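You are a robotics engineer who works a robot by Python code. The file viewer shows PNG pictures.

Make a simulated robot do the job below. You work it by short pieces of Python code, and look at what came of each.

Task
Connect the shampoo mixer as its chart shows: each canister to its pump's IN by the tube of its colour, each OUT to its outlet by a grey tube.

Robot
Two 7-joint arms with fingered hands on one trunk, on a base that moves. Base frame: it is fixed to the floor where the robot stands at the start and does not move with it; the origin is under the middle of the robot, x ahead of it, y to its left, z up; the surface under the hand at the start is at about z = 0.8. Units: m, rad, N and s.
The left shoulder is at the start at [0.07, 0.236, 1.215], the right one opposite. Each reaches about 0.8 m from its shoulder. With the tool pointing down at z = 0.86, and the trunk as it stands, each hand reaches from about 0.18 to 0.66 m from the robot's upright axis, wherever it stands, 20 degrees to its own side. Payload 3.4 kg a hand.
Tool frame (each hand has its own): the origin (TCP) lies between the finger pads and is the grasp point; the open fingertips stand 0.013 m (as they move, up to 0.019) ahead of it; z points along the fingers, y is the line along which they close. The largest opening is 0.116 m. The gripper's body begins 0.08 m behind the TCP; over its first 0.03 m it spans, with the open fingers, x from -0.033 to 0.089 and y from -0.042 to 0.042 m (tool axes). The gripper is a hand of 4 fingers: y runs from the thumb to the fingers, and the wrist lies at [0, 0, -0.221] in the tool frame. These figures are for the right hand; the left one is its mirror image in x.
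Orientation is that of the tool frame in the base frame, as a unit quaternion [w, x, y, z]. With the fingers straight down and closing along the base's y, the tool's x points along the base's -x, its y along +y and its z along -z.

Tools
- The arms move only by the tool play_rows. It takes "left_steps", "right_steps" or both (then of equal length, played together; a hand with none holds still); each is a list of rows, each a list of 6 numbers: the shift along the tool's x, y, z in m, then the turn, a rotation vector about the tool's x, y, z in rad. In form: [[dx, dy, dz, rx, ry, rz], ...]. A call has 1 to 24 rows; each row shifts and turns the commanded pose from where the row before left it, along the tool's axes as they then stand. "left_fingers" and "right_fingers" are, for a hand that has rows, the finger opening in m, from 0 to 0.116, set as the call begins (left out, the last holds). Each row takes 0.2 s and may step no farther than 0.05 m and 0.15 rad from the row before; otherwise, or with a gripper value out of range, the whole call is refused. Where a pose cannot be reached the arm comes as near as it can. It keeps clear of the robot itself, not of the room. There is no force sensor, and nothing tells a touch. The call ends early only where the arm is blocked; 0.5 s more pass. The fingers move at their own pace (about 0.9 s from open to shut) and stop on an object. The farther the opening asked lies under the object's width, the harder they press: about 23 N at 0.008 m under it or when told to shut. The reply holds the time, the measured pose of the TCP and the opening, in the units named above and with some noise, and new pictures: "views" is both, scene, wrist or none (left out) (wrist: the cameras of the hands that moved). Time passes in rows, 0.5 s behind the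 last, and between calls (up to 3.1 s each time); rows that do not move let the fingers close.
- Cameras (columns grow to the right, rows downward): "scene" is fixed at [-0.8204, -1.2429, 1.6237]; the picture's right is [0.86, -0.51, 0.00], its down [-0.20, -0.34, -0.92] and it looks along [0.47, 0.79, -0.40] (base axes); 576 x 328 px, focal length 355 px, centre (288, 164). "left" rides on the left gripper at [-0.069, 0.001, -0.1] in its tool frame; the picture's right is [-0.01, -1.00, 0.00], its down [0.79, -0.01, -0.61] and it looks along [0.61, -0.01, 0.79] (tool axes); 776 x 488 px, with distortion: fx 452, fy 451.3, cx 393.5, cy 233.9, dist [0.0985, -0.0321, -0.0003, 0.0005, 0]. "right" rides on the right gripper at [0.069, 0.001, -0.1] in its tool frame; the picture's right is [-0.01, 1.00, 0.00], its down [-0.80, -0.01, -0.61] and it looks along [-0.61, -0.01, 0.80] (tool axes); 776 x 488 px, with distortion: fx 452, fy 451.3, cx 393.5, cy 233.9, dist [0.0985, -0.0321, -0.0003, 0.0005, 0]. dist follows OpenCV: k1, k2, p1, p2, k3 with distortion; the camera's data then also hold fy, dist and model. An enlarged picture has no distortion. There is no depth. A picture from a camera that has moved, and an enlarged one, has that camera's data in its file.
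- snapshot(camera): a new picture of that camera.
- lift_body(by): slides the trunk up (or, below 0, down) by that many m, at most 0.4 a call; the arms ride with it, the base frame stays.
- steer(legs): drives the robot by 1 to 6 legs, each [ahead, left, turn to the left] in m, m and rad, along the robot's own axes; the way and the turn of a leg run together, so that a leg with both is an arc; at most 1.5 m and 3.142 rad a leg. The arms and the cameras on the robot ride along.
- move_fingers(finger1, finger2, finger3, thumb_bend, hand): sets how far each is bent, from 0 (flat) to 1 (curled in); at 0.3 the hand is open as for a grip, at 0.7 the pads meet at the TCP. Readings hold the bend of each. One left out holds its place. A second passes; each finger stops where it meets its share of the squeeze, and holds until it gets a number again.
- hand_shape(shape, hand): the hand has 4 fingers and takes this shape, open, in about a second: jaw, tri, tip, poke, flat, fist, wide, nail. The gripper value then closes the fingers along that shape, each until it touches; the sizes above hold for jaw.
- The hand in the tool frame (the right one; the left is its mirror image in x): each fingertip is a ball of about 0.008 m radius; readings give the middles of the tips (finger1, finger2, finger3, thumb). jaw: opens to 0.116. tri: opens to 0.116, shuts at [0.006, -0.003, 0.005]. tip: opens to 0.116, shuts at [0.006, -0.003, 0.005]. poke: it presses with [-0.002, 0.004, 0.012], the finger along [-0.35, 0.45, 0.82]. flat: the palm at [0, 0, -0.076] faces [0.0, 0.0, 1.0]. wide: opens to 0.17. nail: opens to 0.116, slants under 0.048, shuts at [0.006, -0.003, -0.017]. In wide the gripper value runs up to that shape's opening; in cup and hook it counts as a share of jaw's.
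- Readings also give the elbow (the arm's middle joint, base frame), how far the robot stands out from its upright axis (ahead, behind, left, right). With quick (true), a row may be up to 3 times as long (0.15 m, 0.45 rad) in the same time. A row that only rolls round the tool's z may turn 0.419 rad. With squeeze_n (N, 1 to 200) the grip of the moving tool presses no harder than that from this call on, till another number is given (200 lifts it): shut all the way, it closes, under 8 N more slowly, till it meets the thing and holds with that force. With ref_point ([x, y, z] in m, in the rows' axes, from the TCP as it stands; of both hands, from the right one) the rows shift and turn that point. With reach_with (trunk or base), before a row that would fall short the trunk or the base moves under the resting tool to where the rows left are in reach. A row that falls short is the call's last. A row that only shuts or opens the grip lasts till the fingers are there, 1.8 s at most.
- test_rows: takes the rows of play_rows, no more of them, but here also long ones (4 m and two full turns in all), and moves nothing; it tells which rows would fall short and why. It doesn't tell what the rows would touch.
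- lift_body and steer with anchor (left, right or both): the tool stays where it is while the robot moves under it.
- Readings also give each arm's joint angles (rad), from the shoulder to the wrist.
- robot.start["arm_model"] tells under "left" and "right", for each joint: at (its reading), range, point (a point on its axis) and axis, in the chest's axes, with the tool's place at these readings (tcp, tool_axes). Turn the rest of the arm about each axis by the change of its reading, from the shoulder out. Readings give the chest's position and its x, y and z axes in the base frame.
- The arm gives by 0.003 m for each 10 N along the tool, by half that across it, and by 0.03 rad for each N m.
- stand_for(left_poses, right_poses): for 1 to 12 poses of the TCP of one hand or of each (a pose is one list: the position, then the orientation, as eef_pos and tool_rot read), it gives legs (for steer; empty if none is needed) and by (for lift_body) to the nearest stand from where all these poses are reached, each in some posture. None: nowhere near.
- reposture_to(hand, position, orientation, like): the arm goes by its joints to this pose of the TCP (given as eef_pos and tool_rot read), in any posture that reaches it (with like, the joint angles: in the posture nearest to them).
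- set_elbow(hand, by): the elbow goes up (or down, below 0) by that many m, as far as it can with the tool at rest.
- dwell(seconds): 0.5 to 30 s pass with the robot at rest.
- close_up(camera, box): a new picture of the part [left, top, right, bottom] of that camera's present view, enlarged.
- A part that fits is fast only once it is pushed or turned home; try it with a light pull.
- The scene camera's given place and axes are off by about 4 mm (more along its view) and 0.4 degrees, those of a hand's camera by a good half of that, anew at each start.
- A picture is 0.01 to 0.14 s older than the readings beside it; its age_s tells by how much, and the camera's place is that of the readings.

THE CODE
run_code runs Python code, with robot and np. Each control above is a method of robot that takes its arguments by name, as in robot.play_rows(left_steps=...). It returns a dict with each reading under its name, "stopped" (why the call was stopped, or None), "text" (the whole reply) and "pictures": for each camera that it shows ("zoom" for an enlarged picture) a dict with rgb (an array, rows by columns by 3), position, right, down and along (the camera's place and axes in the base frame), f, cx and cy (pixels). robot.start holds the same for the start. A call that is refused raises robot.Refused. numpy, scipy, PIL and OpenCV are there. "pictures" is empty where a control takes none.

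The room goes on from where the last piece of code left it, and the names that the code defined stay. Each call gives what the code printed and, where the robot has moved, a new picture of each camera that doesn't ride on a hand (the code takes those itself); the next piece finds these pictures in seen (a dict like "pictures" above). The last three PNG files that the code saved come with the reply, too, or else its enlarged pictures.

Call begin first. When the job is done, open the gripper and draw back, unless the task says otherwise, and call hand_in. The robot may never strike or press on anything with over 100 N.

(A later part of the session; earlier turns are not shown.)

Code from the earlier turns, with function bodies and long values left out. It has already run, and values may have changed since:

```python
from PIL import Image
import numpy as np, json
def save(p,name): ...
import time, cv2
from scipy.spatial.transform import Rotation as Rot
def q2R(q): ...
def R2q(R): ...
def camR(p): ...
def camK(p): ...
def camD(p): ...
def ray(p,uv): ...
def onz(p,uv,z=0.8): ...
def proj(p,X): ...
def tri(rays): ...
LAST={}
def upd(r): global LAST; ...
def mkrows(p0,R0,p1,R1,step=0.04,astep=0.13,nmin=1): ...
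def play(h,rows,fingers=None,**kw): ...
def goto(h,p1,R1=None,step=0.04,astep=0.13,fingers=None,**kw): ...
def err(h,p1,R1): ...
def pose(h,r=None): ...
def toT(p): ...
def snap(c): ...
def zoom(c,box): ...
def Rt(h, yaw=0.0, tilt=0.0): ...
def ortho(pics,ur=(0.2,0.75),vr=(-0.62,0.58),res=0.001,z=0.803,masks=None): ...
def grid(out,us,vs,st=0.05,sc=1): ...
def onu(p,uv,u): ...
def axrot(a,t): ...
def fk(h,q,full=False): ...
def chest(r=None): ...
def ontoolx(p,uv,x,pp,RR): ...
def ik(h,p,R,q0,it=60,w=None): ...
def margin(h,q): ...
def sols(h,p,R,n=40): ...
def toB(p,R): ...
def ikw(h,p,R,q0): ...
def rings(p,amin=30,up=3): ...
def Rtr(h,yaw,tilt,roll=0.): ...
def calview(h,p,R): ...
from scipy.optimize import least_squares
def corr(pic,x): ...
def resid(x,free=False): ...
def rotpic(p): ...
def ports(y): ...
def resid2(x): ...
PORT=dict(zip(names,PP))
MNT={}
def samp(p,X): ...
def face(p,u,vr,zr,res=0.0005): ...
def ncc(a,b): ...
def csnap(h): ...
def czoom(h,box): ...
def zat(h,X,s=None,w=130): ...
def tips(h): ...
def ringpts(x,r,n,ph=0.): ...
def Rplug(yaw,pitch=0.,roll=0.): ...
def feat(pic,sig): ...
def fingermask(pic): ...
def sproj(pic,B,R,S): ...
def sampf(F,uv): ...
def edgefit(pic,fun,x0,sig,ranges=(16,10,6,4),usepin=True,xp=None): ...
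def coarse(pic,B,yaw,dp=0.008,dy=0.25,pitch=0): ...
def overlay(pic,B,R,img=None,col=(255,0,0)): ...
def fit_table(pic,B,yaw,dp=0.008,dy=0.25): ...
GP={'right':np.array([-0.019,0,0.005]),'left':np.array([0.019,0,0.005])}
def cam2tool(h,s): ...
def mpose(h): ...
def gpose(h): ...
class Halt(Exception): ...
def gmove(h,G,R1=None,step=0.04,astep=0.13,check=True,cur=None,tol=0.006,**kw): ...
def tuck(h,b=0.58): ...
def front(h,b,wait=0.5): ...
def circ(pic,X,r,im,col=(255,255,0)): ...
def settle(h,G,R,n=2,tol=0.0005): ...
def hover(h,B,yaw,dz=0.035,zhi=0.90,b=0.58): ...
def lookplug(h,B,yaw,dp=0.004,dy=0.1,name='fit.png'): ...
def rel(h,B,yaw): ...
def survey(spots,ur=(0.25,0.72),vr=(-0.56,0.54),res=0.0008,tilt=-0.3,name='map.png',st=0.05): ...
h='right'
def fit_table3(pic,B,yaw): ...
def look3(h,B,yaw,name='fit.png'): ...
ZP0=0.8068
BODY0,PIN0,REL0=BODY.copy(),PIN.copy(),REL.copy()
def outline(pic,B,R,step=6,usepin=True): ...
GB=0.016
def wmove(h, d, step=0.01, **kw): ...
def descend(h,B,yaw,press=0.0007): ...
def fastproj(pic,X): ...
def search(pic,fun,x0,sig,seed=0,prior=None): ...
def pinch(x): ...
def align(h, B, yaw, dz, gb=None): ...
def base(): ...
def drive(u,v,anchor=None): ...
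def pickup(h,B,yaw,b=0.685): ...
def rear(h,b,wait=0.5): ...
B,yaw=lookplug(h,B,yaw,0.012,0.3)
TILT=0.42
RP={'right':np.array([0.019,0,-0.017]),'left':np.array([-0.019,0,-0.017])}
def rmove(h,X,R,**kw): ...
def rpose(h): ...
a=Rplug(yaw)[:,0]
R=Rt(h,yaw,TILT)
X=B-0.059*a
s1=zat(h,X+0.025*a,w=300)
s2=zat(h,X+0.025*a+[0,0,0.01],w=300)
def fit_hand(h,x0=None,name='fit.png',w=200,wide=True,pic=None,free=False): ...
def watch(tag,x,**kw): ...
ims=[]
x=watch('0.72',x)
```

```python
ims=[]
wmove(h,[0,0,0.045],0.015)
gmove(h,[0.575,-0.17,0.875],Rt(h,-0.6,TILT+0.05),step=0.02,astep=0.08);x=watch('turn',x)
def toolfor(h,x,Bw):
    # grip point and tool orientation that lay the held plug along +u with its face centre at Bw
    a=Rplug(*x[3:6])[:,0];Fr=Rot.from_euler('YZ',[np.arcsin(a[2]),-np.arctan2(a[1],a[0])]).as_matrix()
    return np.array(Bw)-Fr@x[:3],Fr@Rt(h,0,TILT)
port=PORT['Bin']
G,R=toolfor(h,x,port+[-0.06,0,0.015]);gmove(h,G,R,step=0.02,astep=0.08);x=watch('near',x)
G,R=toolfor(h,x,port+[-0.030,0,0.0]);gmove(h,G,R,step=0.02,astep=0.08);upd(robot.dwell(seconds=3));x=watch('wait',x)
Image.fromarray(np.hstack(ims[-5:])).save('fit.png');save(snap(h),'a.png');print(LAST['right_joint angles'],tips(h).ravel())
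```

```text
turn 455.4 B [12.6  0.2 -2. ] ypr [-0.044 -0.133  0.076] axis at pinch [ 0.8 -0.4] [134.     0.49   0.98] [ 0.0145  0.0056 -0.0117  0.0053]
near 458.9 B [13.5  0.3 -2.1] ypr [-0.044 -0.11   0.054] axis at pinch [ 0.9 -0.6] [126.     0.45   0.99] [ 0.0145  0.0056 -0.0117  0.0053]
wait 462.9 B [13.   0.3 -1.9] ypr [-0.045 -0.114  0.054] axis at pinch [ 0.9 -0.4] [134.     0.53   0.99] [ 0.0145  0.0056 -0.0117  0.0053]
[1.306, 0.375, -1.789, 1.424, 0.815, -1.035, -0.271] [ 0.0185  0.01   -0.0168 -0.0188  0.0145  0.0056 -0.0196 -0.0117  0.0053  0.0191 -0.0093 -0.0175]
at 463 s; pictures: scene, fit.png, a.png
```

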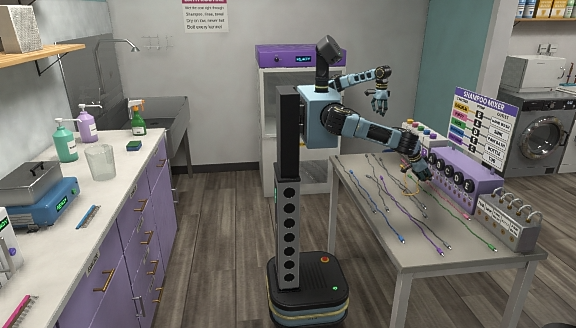

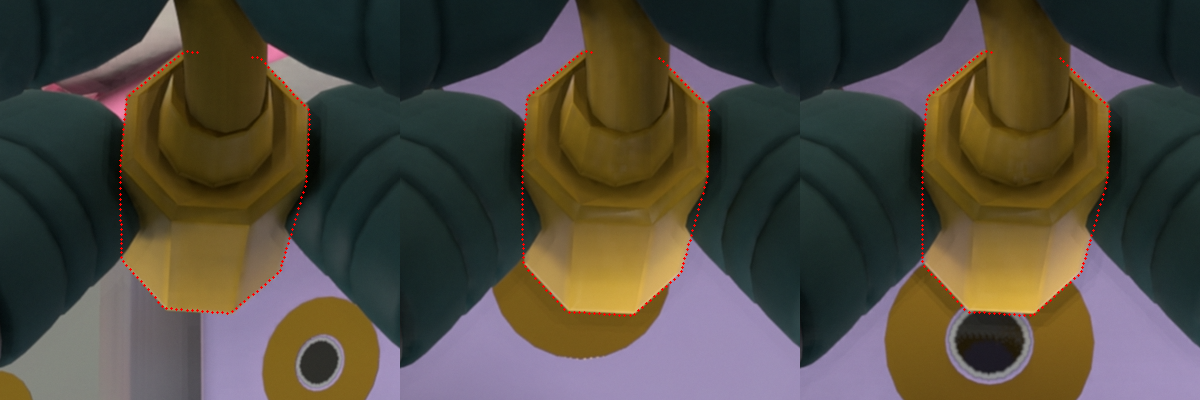

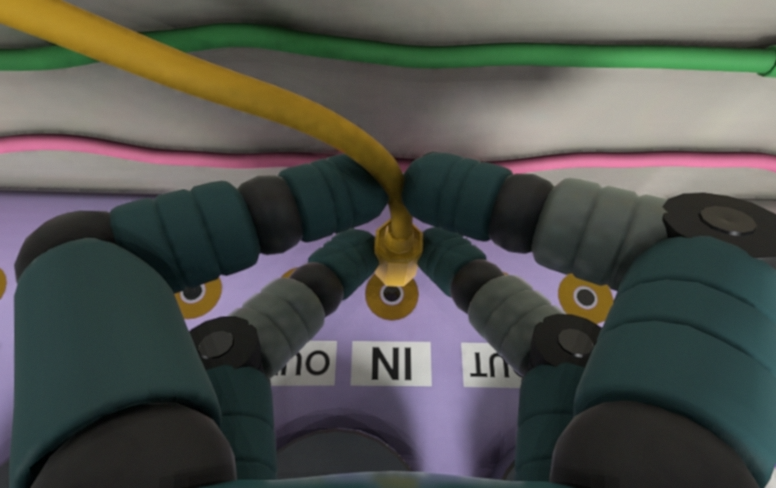

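```python
RR0=0.0108
def ringfit(z,port,B=None,Rp=None,rg=0.003):
    th=np.linspace(0,2*np.pi,120,endpoint=False);D=np.stack([0*th,np.cos(th),np.sin(th)],1)
    f=np.log(cv2.GaussianBlur(z['rgb'].astype(np.float32),(0,0),1.2)+8);F=f[...,0]*0.6+f[...,1]*0.4-f[...,2]
    m=fingermask(z).astype(np.uint8)
    if B is not None:
        for M in (BODY0,PIN0,REL0): cv2.fillConvexPoly(m,cv2.convexHull(proj(z,B+M@Rp.T).astype(np.int32)),1)
        m=cv2.dilate(m,np.ones((7,7),np.uint8))
    m[:2]=m[-2:]=1;m[:,:2]=m[:,-2:]=1;c=np.array(port,float);r=RR0
    for rgi in (rg,0.001):
        ts=np.arange(-rgi-.0003,rgi+.0003,0.00005);X=c+D[:,None]*(RR0+ts)[None,:,None];Q=proj(z,X.reshape(-1,3)).reshape(len(th),-1,2)
        V=sampf(F,Q);M=sampf(m.astype(np.float32),Q)>0;g=V[:,:-8]-V[:,8:];g[M[:,:-8]|M[:,8:]]=0
        j=g.argmax(1);ok=g.max(1)>max(0.25,0.5*np.percentile(g.max(1),90))
        if ok.sum()<12: return None,(int(ok.sum()),)
        E=X[np.arange(len(th)),j+4][ok][:,1:]
        s=least_squares(lambda p:np.r_[(np.linalg.norm(E-p[:2],axis=1)-p[2])/0.0001,(p[2]-RR0)/0.00005],[c[1],c[2],RR0],loss='cauchy',x_scale=1e-3)
        c[1:]=s.x[:2];r=s.x[2]
    return c,(int(ok.sum()),round(r*1000,2),round(float(np.median(np.abs(s.fun)))*0.1,3))
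def aim(h,port,x,wide=False,tag=''):
    s=csnap(h);p,R=cam2tool(h,s);G=p+R@GP[h];Fr=R@Rt(h,0,TILT).T
    z=zat(h,G+Fr@np.array([0.016,0,0.001]),s,w=220)
    x,q,im,_=fit_hand(h,x,name=None,wide=wide,pic=z);B=G+Fr@x[:3];Rp=Fr@Rplug(*x[3:6]);a=Rp[:,0]
    c,qq=ringfit(z,port,B,Rp)
    if c is None: c=np.array(port,float)
    th=np.linspace(0,2*np.pi,50)
    for r_ in (RR0,):
        for q_ in proj(z,c+r_*np.stack([0*th,np.cos(th),np.sin(th)],1)): cv2.circle(im,(int(round(q_[0])),int(round(q_[1]))),1,(0,255,255),-1)
    tip=B+0.0137*a
    print(tag,'tip-hole',np.round((tip-c)*1000,1),'axis',np.round(a[1:],3),'ring-model',np.round((c-port)[1:]*1000,1),qq,'| inhand',np.round(x[:3]*1000,1),np.round(x[3:],3),np.round(q,2))
    ims.append(im[:,190:590]);return x,c,tip,a,(G,R)
ims=[]
x,c,tip,a,cur=aim(h,port,x,True)
G,R=toolfor(h,x,c+[-0.022,0,0]);gmove(h,G,R,cur=cur);upd(robot.dwell(seconds=0.5))
x,c,tip,a,cur=aim(h,port,x)
wmove(h,c+[-0.003,0,0]-tip);upd(robot.dwell(seconds=0.5))
x,c,tip,a,cur=aim(h,port,x)
Image.fromarray(np.hstack(ims[-4:])).save('fit.png')
```

```text
tip-hole [-17.2   0.2  -1.2] axis [ 0.001 -0.01 ] ring-model [0.9 0.3] (82, np.float64(10.61), 0.01) | inhand [12.9  0.3 -1.9] [-0.045 -0.115  0.052] [118.     0.52   0.98]
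 tip-hole [-11.5  -0.4   0.5] axis [ 0.005 -0.013] ring-model [0.  0.3] (71, np.float64(10.76), 0.007) | inhand [11.5  0.3 -1.3] [-0.042 -0.127  0.065] [110.     0.47   0.99]
 tip-hole [-3.6  0.3  0.1] axis [ 0.006 -0.018] ring-model [-0.3 -0.7] (62, np.float64(10.77), 0.024) | inhand [11.   0.3 -1.2] [-0.04  -0.131  0.047] [106.     0.49   0.98]
at 466 s; pictures: scene, fit.png
```

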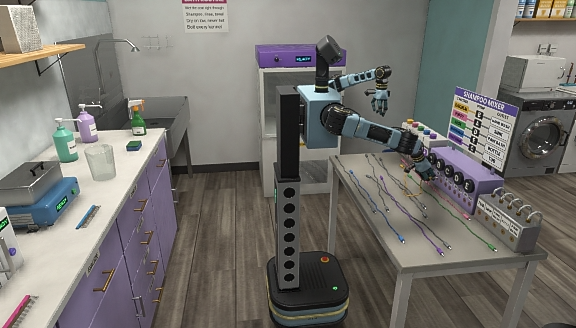

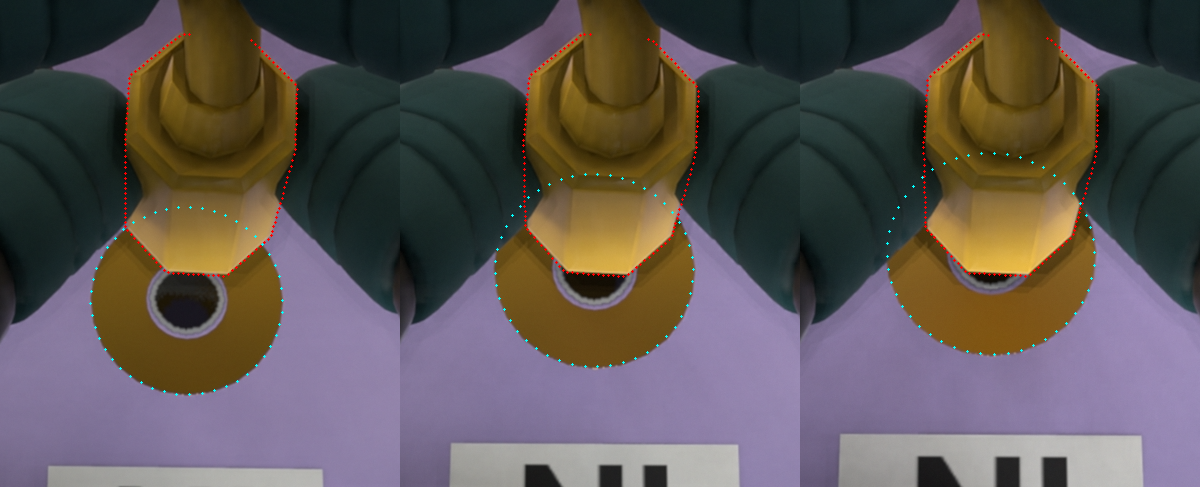

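```python
gmove('left',[0.54,0.26,0.98],Rt('left',-1.25,0.4))
gmove('left',[0.605,0.19,0.875],Rt('left',-1.2,0.55));upd(robot.dwell(seconds=0.5))
def side(X,x=None,w=130):
    s=csnap('left');zL=zat('left',X,s,w=w);G,R=gpose(h);Fr=R@Rt(h,0,TILT).T
    return s,zL
sL,zL=side(port+[-0.012,0,0]);G,R=gpose(h);Fr=R@Rt(h,0,TILT).T;Bw=G+Fr@x[:3];Rw=Fr@Rplug(*x[3:])
cL,qq=ringfit(zL,port,Bw,Rw);print(cL-port,qq,c-port)
im=overlay(zL,Bw+cL-c,Rw);Image.fromarray(im).save('a.png');save(sL,'b.png')
```

```text
[ 0.      0.0014 -0.0004] (43, np.float64(10.8), 0.048) [ 0.     -0.0003 -0.0007]
at 470 s; pictures: scene, a.png, b.png
```

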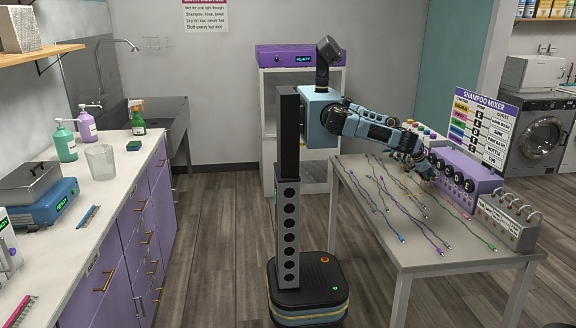

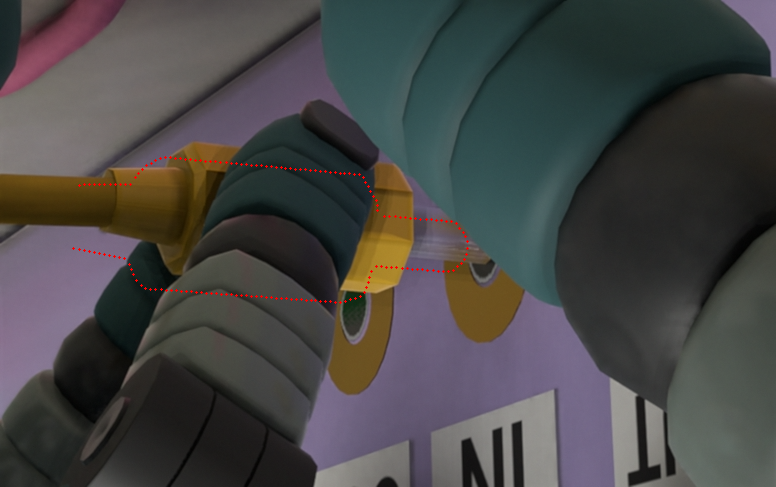

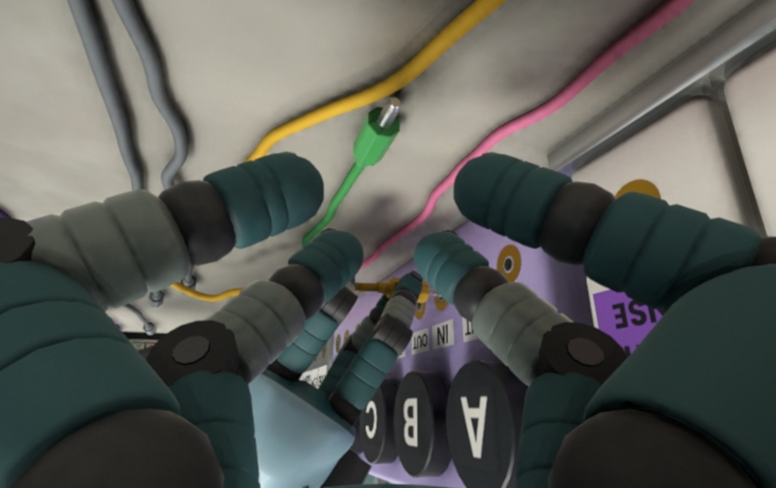

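```python
wmove(h,[-0.004,0,0.0012])
gmove('left',[0.615,0.19,0.875],Rt('left',-1.12,0.58));upd(robot.dwell(seconds=0.5))
def los(h):
    Fr0=Rt(h,0,TILT);return Fr0@(MNT[h][0]-GP[h])     # camera position in the grip frame
def fit_hand(h,x0=None,name='fit.png',w=200,wide=True,pic=None,free=False,dist=None):
    s=csnap(h);p,R=cam2tool(h,s);G=p+R@GP[h];Fr=R@Rt(h,0,TILT).T
    z=pic or zat(h,G+Fr@np.array([0.002,0,0]),s,w=w);C=los(h)
    def fix(x):
        if dist is None: return x
        m=x[:3]-0.013*Rplug(*x[3:6])[:,0];d=m-C;return np.r_[x[:3]+d*(dist/np.linalg.norm(d)-1),x[3:]]
    def fun(x):
        x=fix(x);return G+Fr@x[:3],Fr@Rplug(*x[3:6])
    x0=np.array([GB,0,-0.002,0,0,0] if x0 is None else x0,float)
    xs=x0
    if wide:
        f2=lambda y:fun(np.r_[y[:3]+GB*Rplug(*y[3:6])[:,0],y[3:6]])
        y0=np.r_[x0[:3]-GB*Rplug(*x0[3:6])[:,0],x0[3:6]]
        if not free: y0[1]=tips(h)[1:3,1].mean()*(1 if h=='right' else -1)
        sg=[.001,.003,.003,.1,.1,.12] if free else [.001,.001,.0012,.06,.06,.12]
        c=[search(z,f2,np.r_[y0[:5],y0[5]+dr],sg,seed=i) for i,dr in enumerate((-0.2,0,0.2))]
        y=max(c,key=lambda t:t[1])[0];xs=np.r_[y[:3]+GB*Rplug(*y[3:6])[:,0],y[3:6]]
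    x,q=edgefit(z,fun,xs,(.002,.002,.002,.1,.1,.2),(8,6,5,4,4,3),usepin=False);x=fix(x)
    B,Rp=fun(x);im=overlay(z,B,Rp)
    if name: Image.fromarray(im).save(name)
    return x,q,im,z
def pdist(h,x): return float(np.linalg.norm(x[:3]-0.013*Rplug(*x[3:6])[:,0]-los(h)))
def aim(h,port,x,dist,wide=False,tag=''):
    s=csnap(h);p,R=cam2tool(h,s);G=p+R@GP[h];Fr=R@Rt(h,0,TILT).T
    z=zat(h,G+Fr@np.array([0.016,0,0.001]),s,w=220)
    x,q,im,_=fit_hand(h,x,name=None,wide=wide,pic=z,dist=dist);B=G+Fr@x[:3];Rp=Fr@Rplug(*x[3:6]);a=Rp[:,0]
    c,qq=ringfit(z,port,B,Rp)
    if c is None: c=np.array(port,float)
    th=np.linspace(0,2*np.pi,50)
    for q_ in proj(z,c+RR0*np.stack([0*th,np.cos(th),np.sin(th)],1)): cv2.circle(im,(int(round(q_[0])),int(round(q_[1]))),1,(0,255,255),-1)
    tip=B+0.0137*a
    print(tag,'tip-hole',np.round((tip-c)*1000,1),'axis',np.round(a[1:],3),'ring',np.round((c-port)[1:]*1000,1),np.round(qq,2),'| inhand',np.round(x[:3]*1000,1),np.round(x[3:],3),np.round(q,2))
    ims.append(im[:,190:590]);return x,c,tip,a,(G,R)
DIST=pdist(h,np.array([0.0152,0.0002,-0.003,-0.04,-0.107,0.074]));print(DIST)
ims=[];x,c,tip,a,cur=aim(h,port,x,DIST)
sL,zL=side(port+[-0.012,0,0]);G,R=cur;Fr=R@Rt(h,0,TILT).T;Bw=G+Fr@x[:3];Rw=Fr@Rplug(*x[3:])
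cL,qq=ringfit(zL,port,Bw,Rw);print(cL-port,qq,c-port)
Image.fromarray(np.hstack([overlay(zL,Bw+(cL-c)*[0,0,1],Rw),ims[0]])).save('a.png')
```

```text
0.14293599871821033
 tip-hole [-2.6  0.1  0.9] axis [0.008 0.025] ring [-0.9  0.4] [60.   10.74  0.01] | inhand [15.3  0.4 -2.7] [-0.039 -0.088  0.033] [121.     0.55   0.86]
[ 0.     -0.0002 -0.0002] (105, np.float64(10.86), 0.032) [ 0.     -0.0009  0.0004]
at 473 s; pictures: scene, a.png
```

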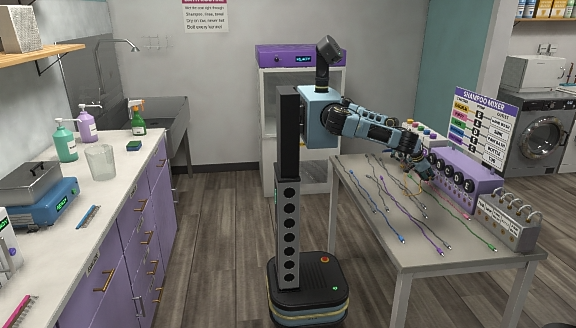

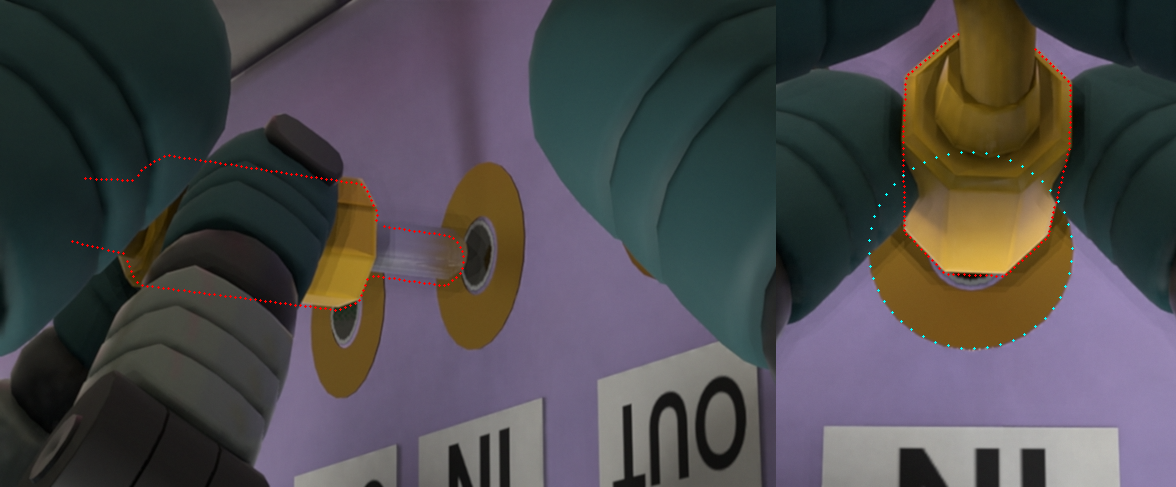

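```python
ims=[];sims=[]
for i in range(5):
    wmove(h,[0.004 if i<4 else 0.002,0,0],0.002);x,c,tip,a,cur=aim(h,port,x,DIST,tag=str(i))
    sims.append(side(port+[-0.012,0,0])[1]['rgb'][100:400,230:550])
Image.fromarray(np.hstack(sims)).save('a.png');Image.fromarray(np.hstack(ims[1:])).save('fit.png')
```

```text
0 tip-hole [1.3 1.  0.1] axis [0.009 0.024] ring [0.6 0.4] [57.   10.8   0.01] | inhand [15.2  0.6 -2.9] [-0.038 -0.09   0.032] [120.     0.45   0.9 ]
1 tip-hole [4.9 0.1 0.5] axis [0.004 0.02 ] ring [-0.9  0.9] [52.   10.73  0.03] | inhand [15.2  0.3 -2.9] [-0.044 -0.093  0.02 ] [119.     0.51   0.92]
2 tip-hole [7.7 0.1 0.7] axis [0.003 0.035] ring [-0.5  0.7] [50.  10.8  0. ] | inhand [15.2  0.3 -2.6] [-0.044 -0.077  0.02 ] [115.     0.48   1.  ]
3 tip-hole [9.7 0.  0.5] axis [-0.013  0.019] ring [ 0.2 -0.4] [46.  10.8  0. ] | inhand [15.1  0.1 -3.1] [-0.061 -0.093 -0.003] [121.     0.54   0.98]
4 tip-hole [12.2  0.1  0.1] axis [-0.022  0.021] ring [0.4 1.5] [44.   10.76  0.02] | inhand [15.   0.  -3.1] [-0.069 -0.09  -0.   ] [120.     0.53   0.98]
at 480 s; pictures: scene, a.png, fit.png
```

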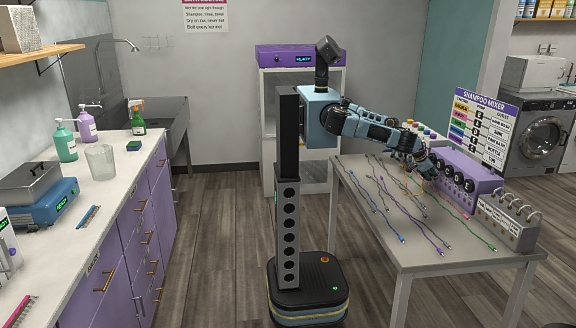

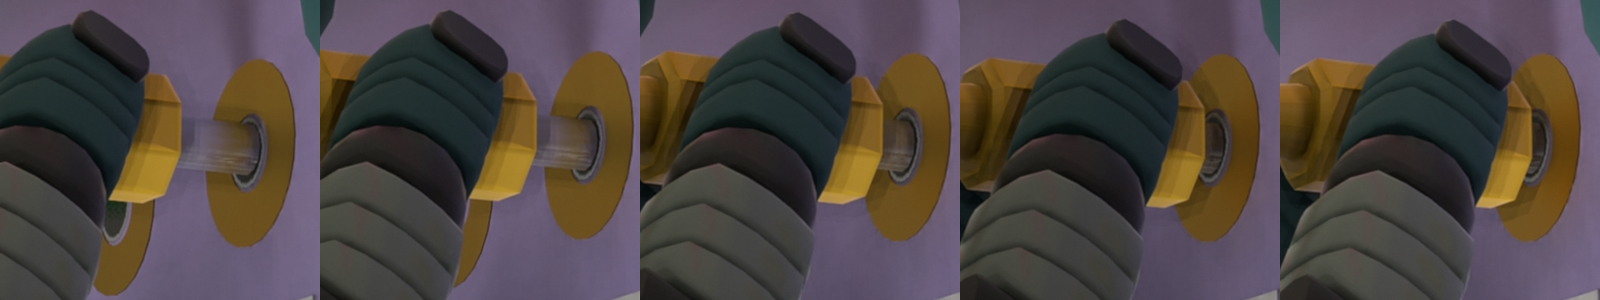

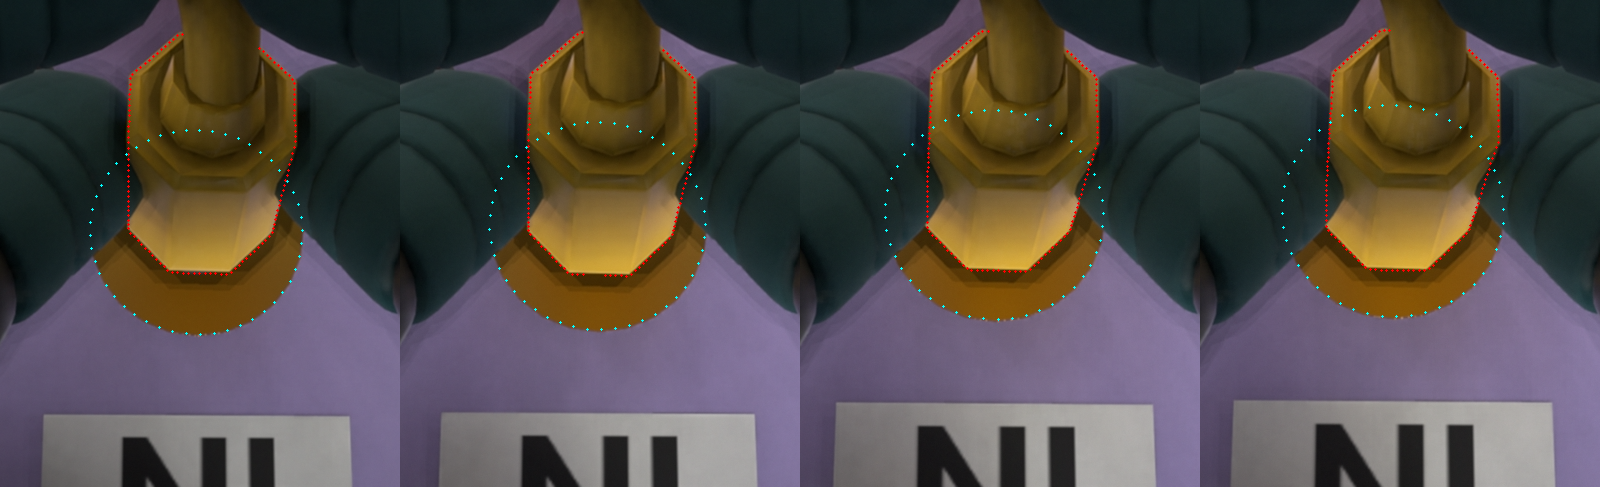

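```python
ims=[];sims=[]
for i in range(4):
    wmove(h,[0.0015,0,0],0.002);x,c,tip,a,cur=aim(h,port,x,DIST,tag=str(i));print('   G',cur[0],pose(h)[0],tips(h)[1:3].ravel())
    sims.append(side(port+[-0.012,0,0])[1]['rgb'][100:400,230:550])
Image.fromarray(np.hstack(sims)).save('a.png')
```

```text
0 tip-hole [14.5  0.1  0.4] axis [-0.003  0.044] ring [-0.5  2.3] [43.   10.77  0.03] | inhand [15.1  0.4 -2.8] [-0.052 -0.071 -0.011] [120.     0.55   0.98]
   G [0.6877 0.0349 0.848 ] [0.6681 0.035  0.8406] [-0.0188  0.0145  0.0056 -0.0196 -0.0117  0.0053]
1 tip-hole [14.9  0.   0.4] axis [-0.015  0.028] ring [-0.1 -0.3] [42.   10.79  0.03] | inhand [15.   0.2 -3.1] [-0.062 -0.085 -0.01 ] [123.     0.58   0.98]
   G [0.688  0.0356 0.8459] [0.6683 0.0346 0.8414] [-0.0188  0.0145  0.0056 -0.0196 -0.0117  0.0053]
2 tip-hole [16.1  0.1  0.1] axis [-0.005  0.028] ring [-0.7  0.6] [41.   10.78  0.02] | inhand [15.   0.4 -3.2] [-0.054 -0.084 -0.018] [123.     0.58   0.96]
   G [0.6893 0.0347 0.8467] [0.6689 0.0343 0.8415] [-0.0188  0.0145  0.0056 -0.0196 -0.0117  0.0053]
3 tip-hole [16.3  0.1  0.2] axis [-0.007  0.035] ring [-0.7  0.6] [41.   10.78  0.03] | inhand [15.   0.3 -3. ] [-0.055 -0.077 -0.022] [125.     0.58   0.97]
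   G [0.6895 0.0349 0.8464] [0.6704 0.034  0.8413] [-0.0188  0.0145  0.0056 -0.0196 -0.0117  0.0053]
at 482 s; pictures: scene, a.png
```

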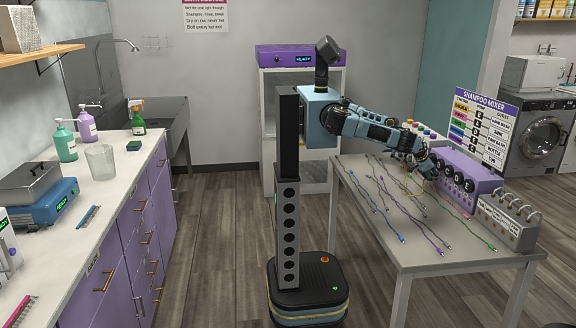

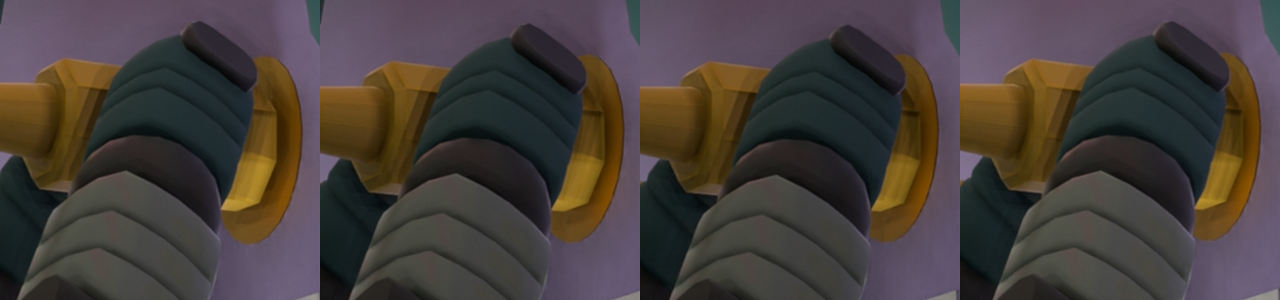

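```python
ims=[];sims=[]
for d in (0.004,0.002,0.0015,0.0015):
    wmove(h,[-d,0,0],0.002);x,c,tip,a,cur=aim(h,port,x,DIST,tag=str(d));print('   G',cur[0],pose(h)[0],tips(h)[1:3].ravel())
    sims.append(side(port+[-0.012,0,0])[1]['rgb'][100:400,230:550])
Image.fromarray(np.hstack(sims)).save('a.png')
```

```text
0.004 tip-hole [16.   0.1  0.1] axis [-0.006  0.03 ] ring [-0.7  0.6] [41.   10.77  0.02] | inhand [15.1  0.4 -3. ] [-0.054 -0.083 -0.017] [127.     0.54   0.96]
   G [0.6891 0.0347 0.8465] [0.6701 0.0339 0.8413] [-0.0188  0.0145  0.0056 -0.0196 -0.0117  0.0053]
0.002 tip-hole [14.3  0.1  0.5] axis [-0.002  0.028] ring [ 1.  -0.3] [43.   10.79  0.01] | inhand [15.1  0.6 -3. ] [-0.049 -0.086 -0.009] [127.     0.5    0.96]
   G [0.6874 0.0362 0.846 ] [0.6682 0.0347 0.8401] [-0.0188  0.0145  0.0056 -0.0196 -0.0117  0.0053]
0.0015 tip-hole [13.8  0.1  0.6] axis [-0.001  0.024] ring [ 1.  -0.3] [43.   10.8   0.01] | inhand [15.2  0.6 -2.9] [-0.048 -0.09  -0.009] [128.     0.52   0.96]
   G [0.6869 0.0361 0.846 ] [0.6677 0.0347 0.8401] [-0.0188  0.0145  0.0056 -0.0196 -0.0117  0.0053]
0.0015 tip-hole [15.3  0.2  0.2] axis [0.002 0.021] ring [-0.2  1.1] [43.   10.74  0.01] | inhand [15.2  0.6 -2.8] [-0.045 -0.093  0.013] [125.     0.52   0.98]
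   G [0.6883 0.035  0.847 ] [0.6683 0.0349 0.8406] [-0.0188  0.0145  0.0056 -0.0196 -0.0117  0.0053]
at 485 s; pictures: scene, a.png
```

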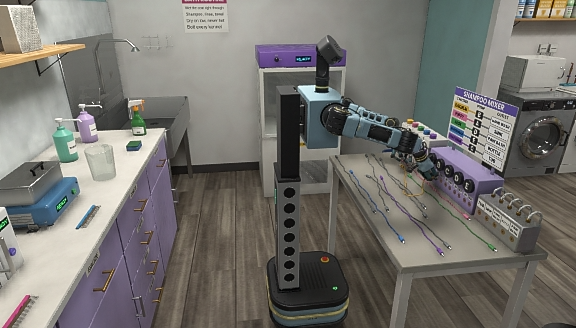

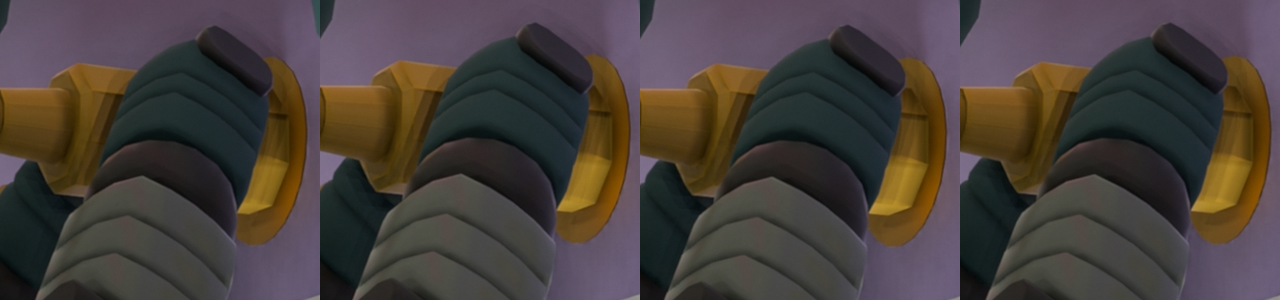

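```python
ims=[];sims=[]
def sv(): sims.append(side(port+[-0.012,0,0])[1]['rgb'][100:400,230:550])
wmove(h,[-0.002,0,0]);x,c,tip,a,cur=aim(h,port,x,DIST,tag='pull');sv()
wmove(h,[0.009,0,0],0.003);sv();wmove(h,[-0.003,0,0])
print(front(h,0.635,0.5).ravel());sv()
r=play(h,[[0]*6]*8,fingers=0.018);print(tips(h).ravel(),r['right_shape']);sv()
play(h,[[0,0,-0.01,0,0,0]]*4);sv()
Image.fromarray(np.hstack(sims)).save('a.png');save(snap(h),'b.png')
```

```text
pull tip-hole [14.9  0.2  0.3] axis [0.01  0.021] ring [-0.2  1.1] [44.   10.76  0.02] | inhand [15.3  0.7 -2.7] [-0.036 -0.094  0.009] [126.     0.49   0.96]
[-0.0195  0.0183  0.0048 -0.0188 -0.0194  0.0038]
[ 0.0188  0.0107 -0.0163 -0.0196  0.0232 -0.0179 -0.0193 -0.0235 -0.017   0.0194 -0.0083 -0.0161] nail
at 492 s; pictures: scene, a.png, b.png
```

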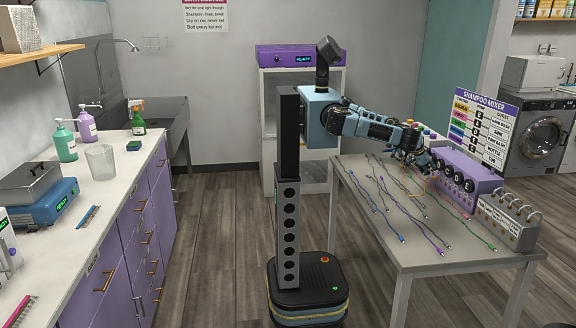

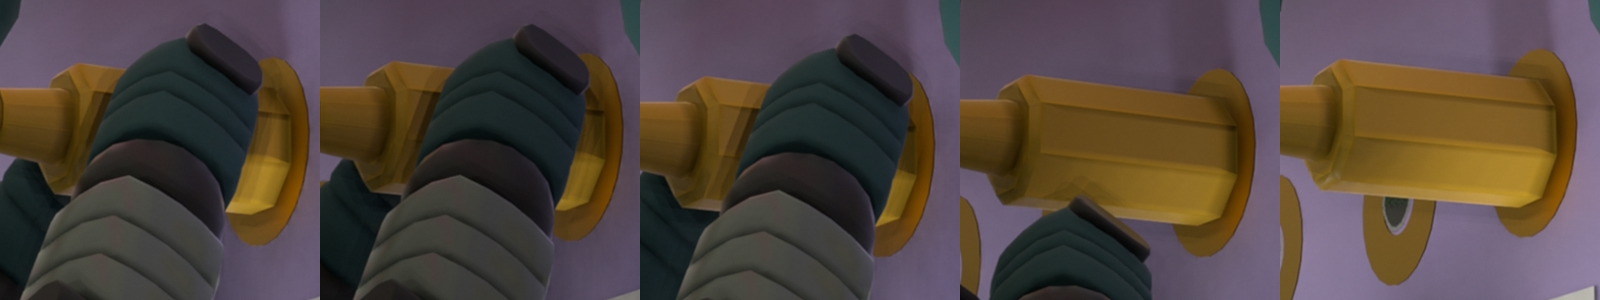

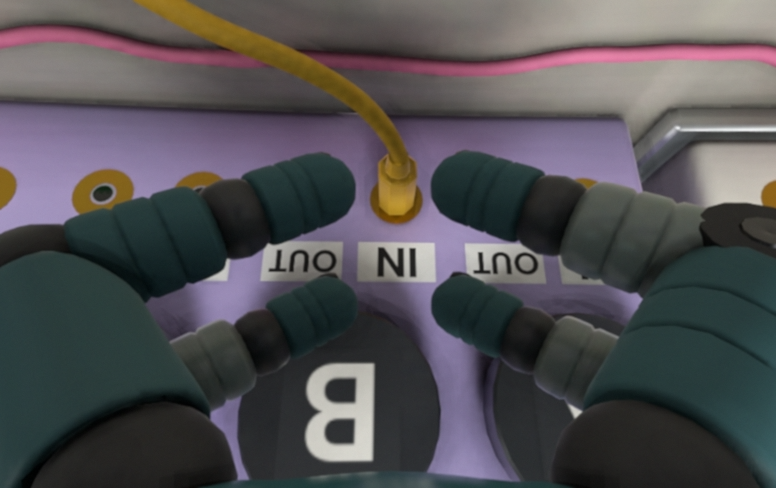

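```python
wmove('right',[-0.08,0,0.06],0.03);gmove('left',[0.54,0.26,0.98],Rt('left',-0.9,0.4))
def survey(spots,ur=(0.25,0.72),vr=(-0.56,0.54),res=0.0008,tilt=-0.3,name='map.png',st=0.05):
    P=[]
    for h,G in spots:
        g,Rg=gpose(h)
        if g[2]<0.98: gmove(h,[min(g[0],0.55),g[1],1.0],Rg)
        if LAST[h+'_shape']!='wide': upd(robot.hand_shape(shape='wide',hand=h))
        gmove(h,G,Rt(h,0,tilt));P.append(csnap(h))
    o,us,vs=ortho(P,ur=ur,vr=vr,z=0.805,res=res);Image.fromarray(grid(o,us,vs,st)).save(name);return P
gmove('right',[0.50,-0.15,1.02],Rt('right',0,0.1))
P=survey([('right',[0.43,-0.10,1.16]),('right',[0.43,-0.36,1.16]),('left',[0.43,0.14,1.16]),('left',[0.43,0.38,1.16])])
```

```text
Traceback (most recent call last):
  File "code51", line 12, in <module>
    P=survey([('right',[0.43,-0.10,1.16]),('right',[0.43,-0.36,1.16]),('left',[0.43,0.14,1.16]),('left',[0.43,0.38,1.16])])
  File "code51", line 9, in survey
    gmove(h,G,Rt(h,0,tilt));P.append(csnap(h))
    ~~~~~^^^^^^^^^^^^^^^^^^
  File "code21", line 27, in gmove
    if not t.startswith('every row is in reach'): raise Halt(t)
                                                  ^^^^^^^^^^^^^
Halt: right hand would fall short: row 7 (row 7: joint 3, 6 at its end (1 is at the shoulder); short by 0.037 m and 0.0 rad; another posture of the arm reaches the last pose; with reach_with the robot looks for a place from which the rows are in reach)
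right fingertips at the last pose, as now bent (base frame): [[0.263, -0.401, 1.189], [0.297, -0.415, 1.178], [0.223, -0.587, 1.177], [0.19, -0.572, 1.187]]
at 499 s; pictures: scene
```

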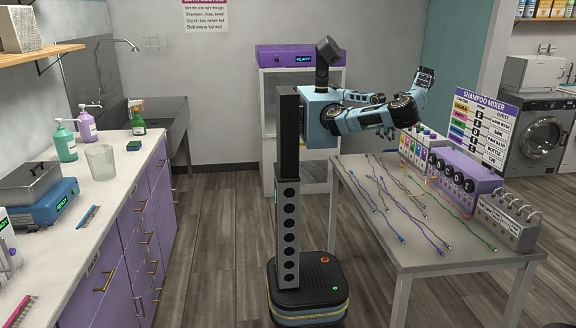

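```python
print(LAST['right_joint angles'])
P=survey([('right',[0.37,-0.10,1.08]),('right',[0.37,-0.36,1.08]),('left',[0.37,0.14,1.08]),('left',[0.37,0.38,1.08])],tilt=-0.08)
print(LAST['right_joint angles'],LAST['left_joint angles'])
```

```text
[2.026, 0.89, -1.585, 1.845, 2.206, -1.969, -0.487]
[1.943, 1.808, -1.58, 2.066, 1.689, -1.998, -1.283] [1.497, 1.456, -1.136, 2.386, 1.904, -1.871, -0.585]
at 509 s; pictures: scene, map.png
```

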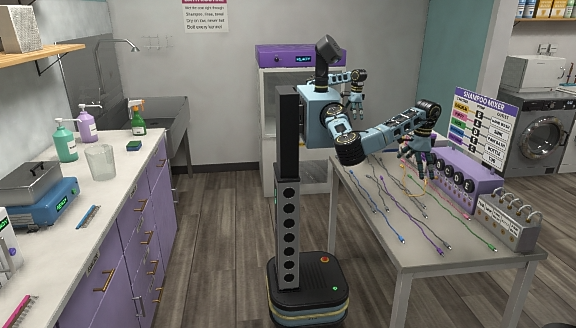

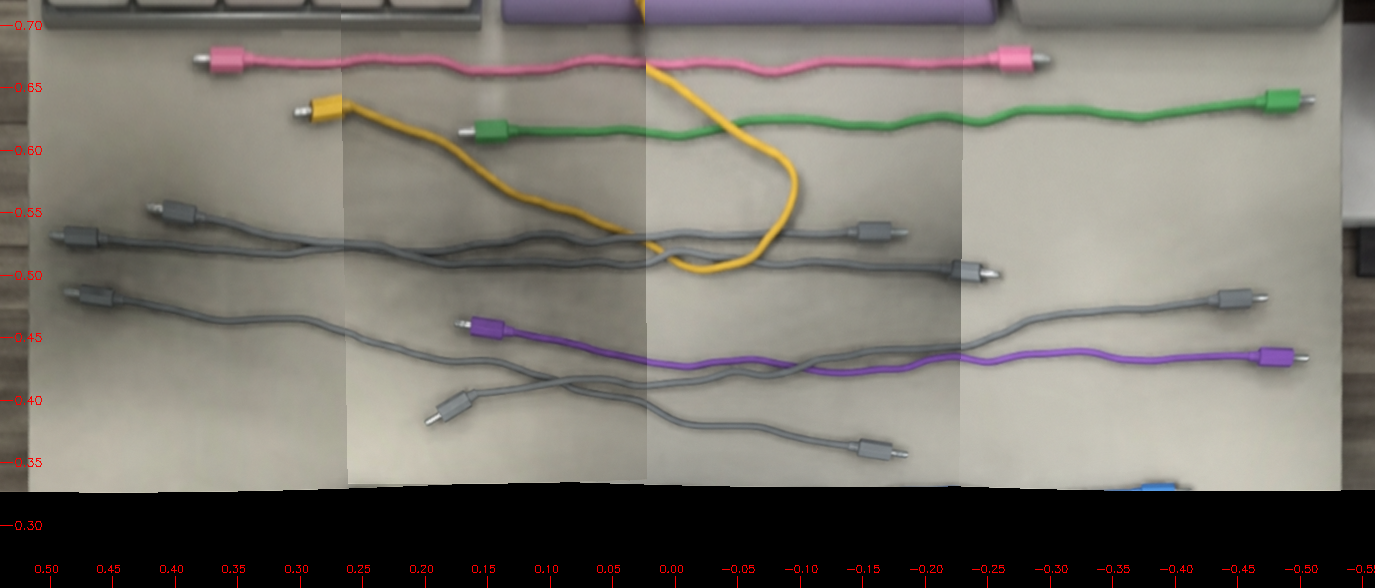

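```python
def hook(h,p0,p1,yaw=0.,b=0.66,zhi=0.88,tilt=0.32,z=0.8103,lift=0.06):
    g,Rg=gpose(h);R=Rt(h,yaw,tilt)
    if LAST[h+'_shape']!='fingers' or tips(h)[0,2]>-0.012 or tips(h)[1,2]<0:
        if g[2]<0.86: wmove(h,[-0.02,0,0.05],0.03)
        tuck(h,0.5)
    if abs(LAST[h+'_bend'][1]-b)>0.012: front(h,b,1.0)
    gmove(h,[min(p0[0],0.65),p0[1],zhi],R)
    gmove(h,[p0[0],p0[1],0.832],R,step=0.02)
    settle(h,np.array([p0[0],p0[1],0.822]),R,n=2,tol=0.0008)
    g=gpose(h)[0];wmove(h,[0,0,z-g[2]],0.004);print('down',gpose(h)[0],tips(h)[1:3].ravel())
    a=snap(h)['rgb']
    wmove(h,[p1[0]-p0[0],p1[1]-p0[1],0],0.008)
    d=np.array([p1[0]-p0[0],p1[1]-p0[1],0]);wmove(h,-d/np.linalg.norm(d)*0.003+[0,0,0.004]);wmove(h,[0,0,lift],0.02)
    return a
gmove('right',[0.42,-0.30,1.0],Rt('right',0,0.3))
h='left';gmove(h,[0.5,0.27,0.98],Rt(h,0,0.3))
a=hook(h,(0.650,0.258),(0.574,0.258),b=0.61)
wmove(h,[-0.06,0,0.03],0.03)
Image.fromarray(np.hstack([a,snap(h)['rgb']])).save('a.png')
```

```text
down [0.6509 0.2555 0.8094] [ 0.0187  0.0212  0.0036  0.0187 -0.0218  0.0045]
at 532 s; pictures: scene, a.png
```

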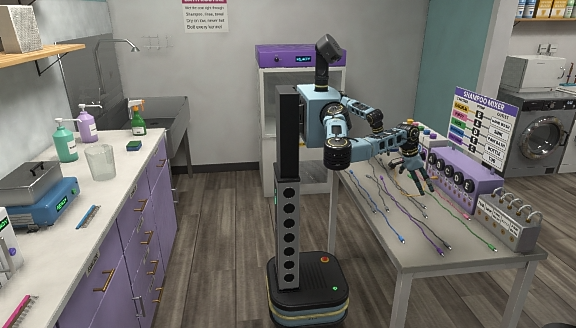

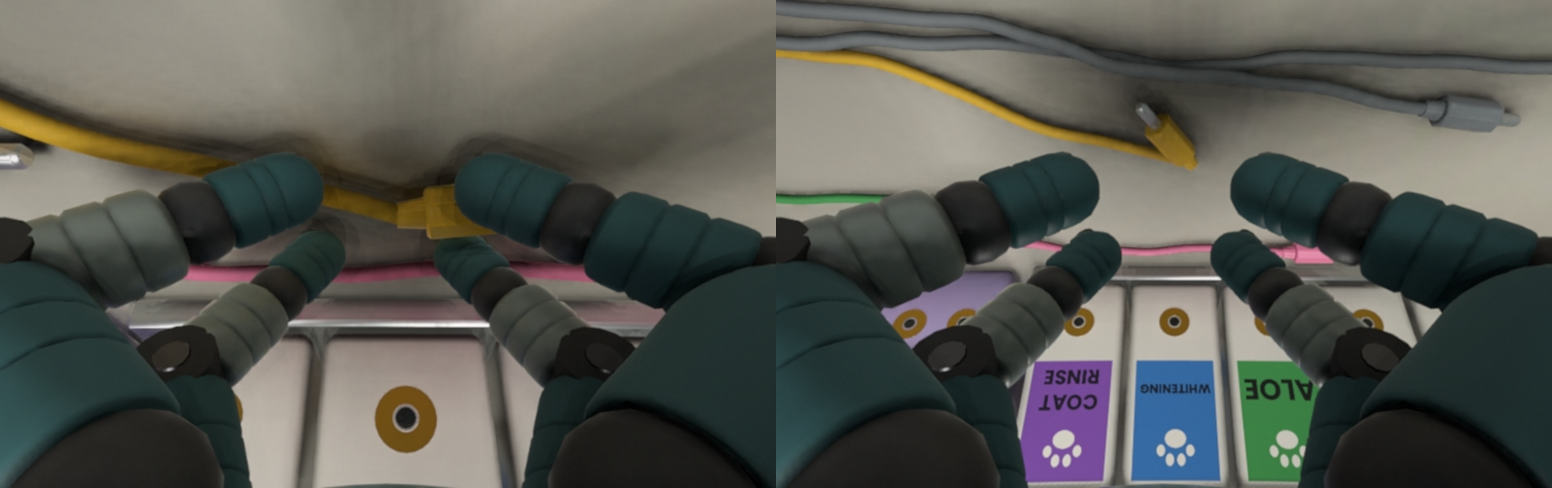

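```python
s=csnap(h);X=onz(s,(390,140),ZP0);print(X,onz(s,(368,106),ZP0),onz(s,(416,165),ZP0))
z=zat(h,X,s,w=200);save(z,'a.png')
gmove(h,[0.53,0.20,0.90],Rt(h,0.9,0.2));z=zat(h,X,w=220);save(z,'b.png')
```

```text
[0.562  0.2564 0.8068] [0.5406 0.2462 0.8068] [0.5803 0.2704 0.8068]
at 534 s; pictures: scene, a.png, b.png
```

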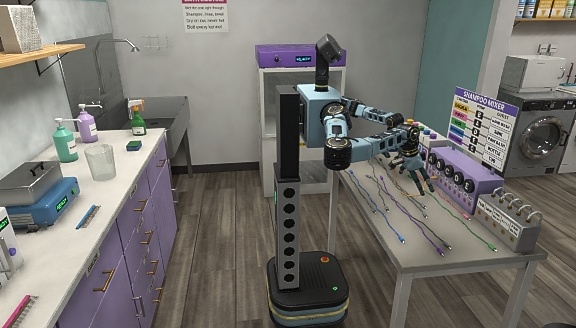

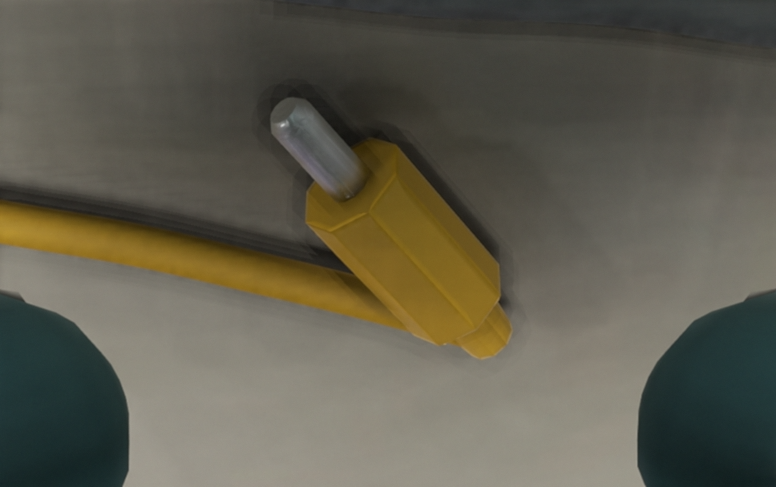

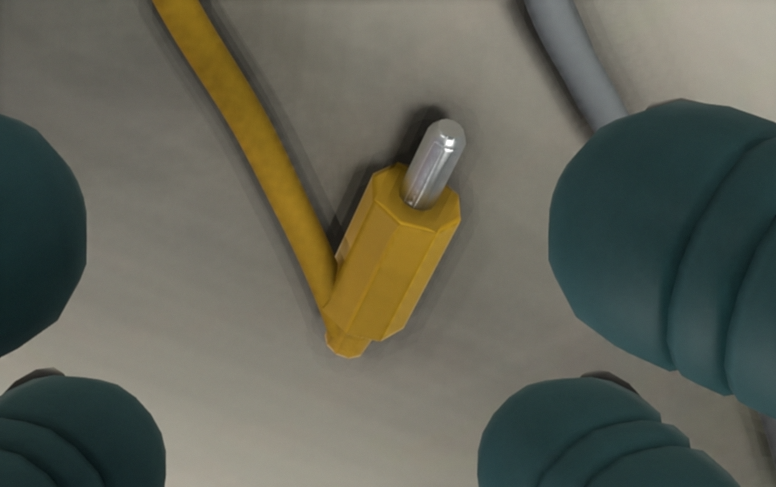

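```python
a=hook(h,(0.6835,0.303),(0.606,0.308),b=0.65)
wmove(h,[-0.06,0,0.03],0.03)
s=csnap(h);Image.fromarray(np.hstack([a,s['rgb']])).save('a.png')
gmove(h,[0.56,0.30,0.97],Rt(h,0,0.1));s=csnap(h)
o,us,vs=ortho([s],ur=(0.50,0.72),vr=(0.10,0.50),z=0.804,res=0.0005);Image.fromarray(grid(o,us,vs,0.02)).save('map.png')
```

```text
down [0.6835 0.3013 0.8104] [ 0.0188  0.015   0.0044  0.0193 -0.0165  0.0051]
at 548 s; pictures: scene, a.png, map.png
```

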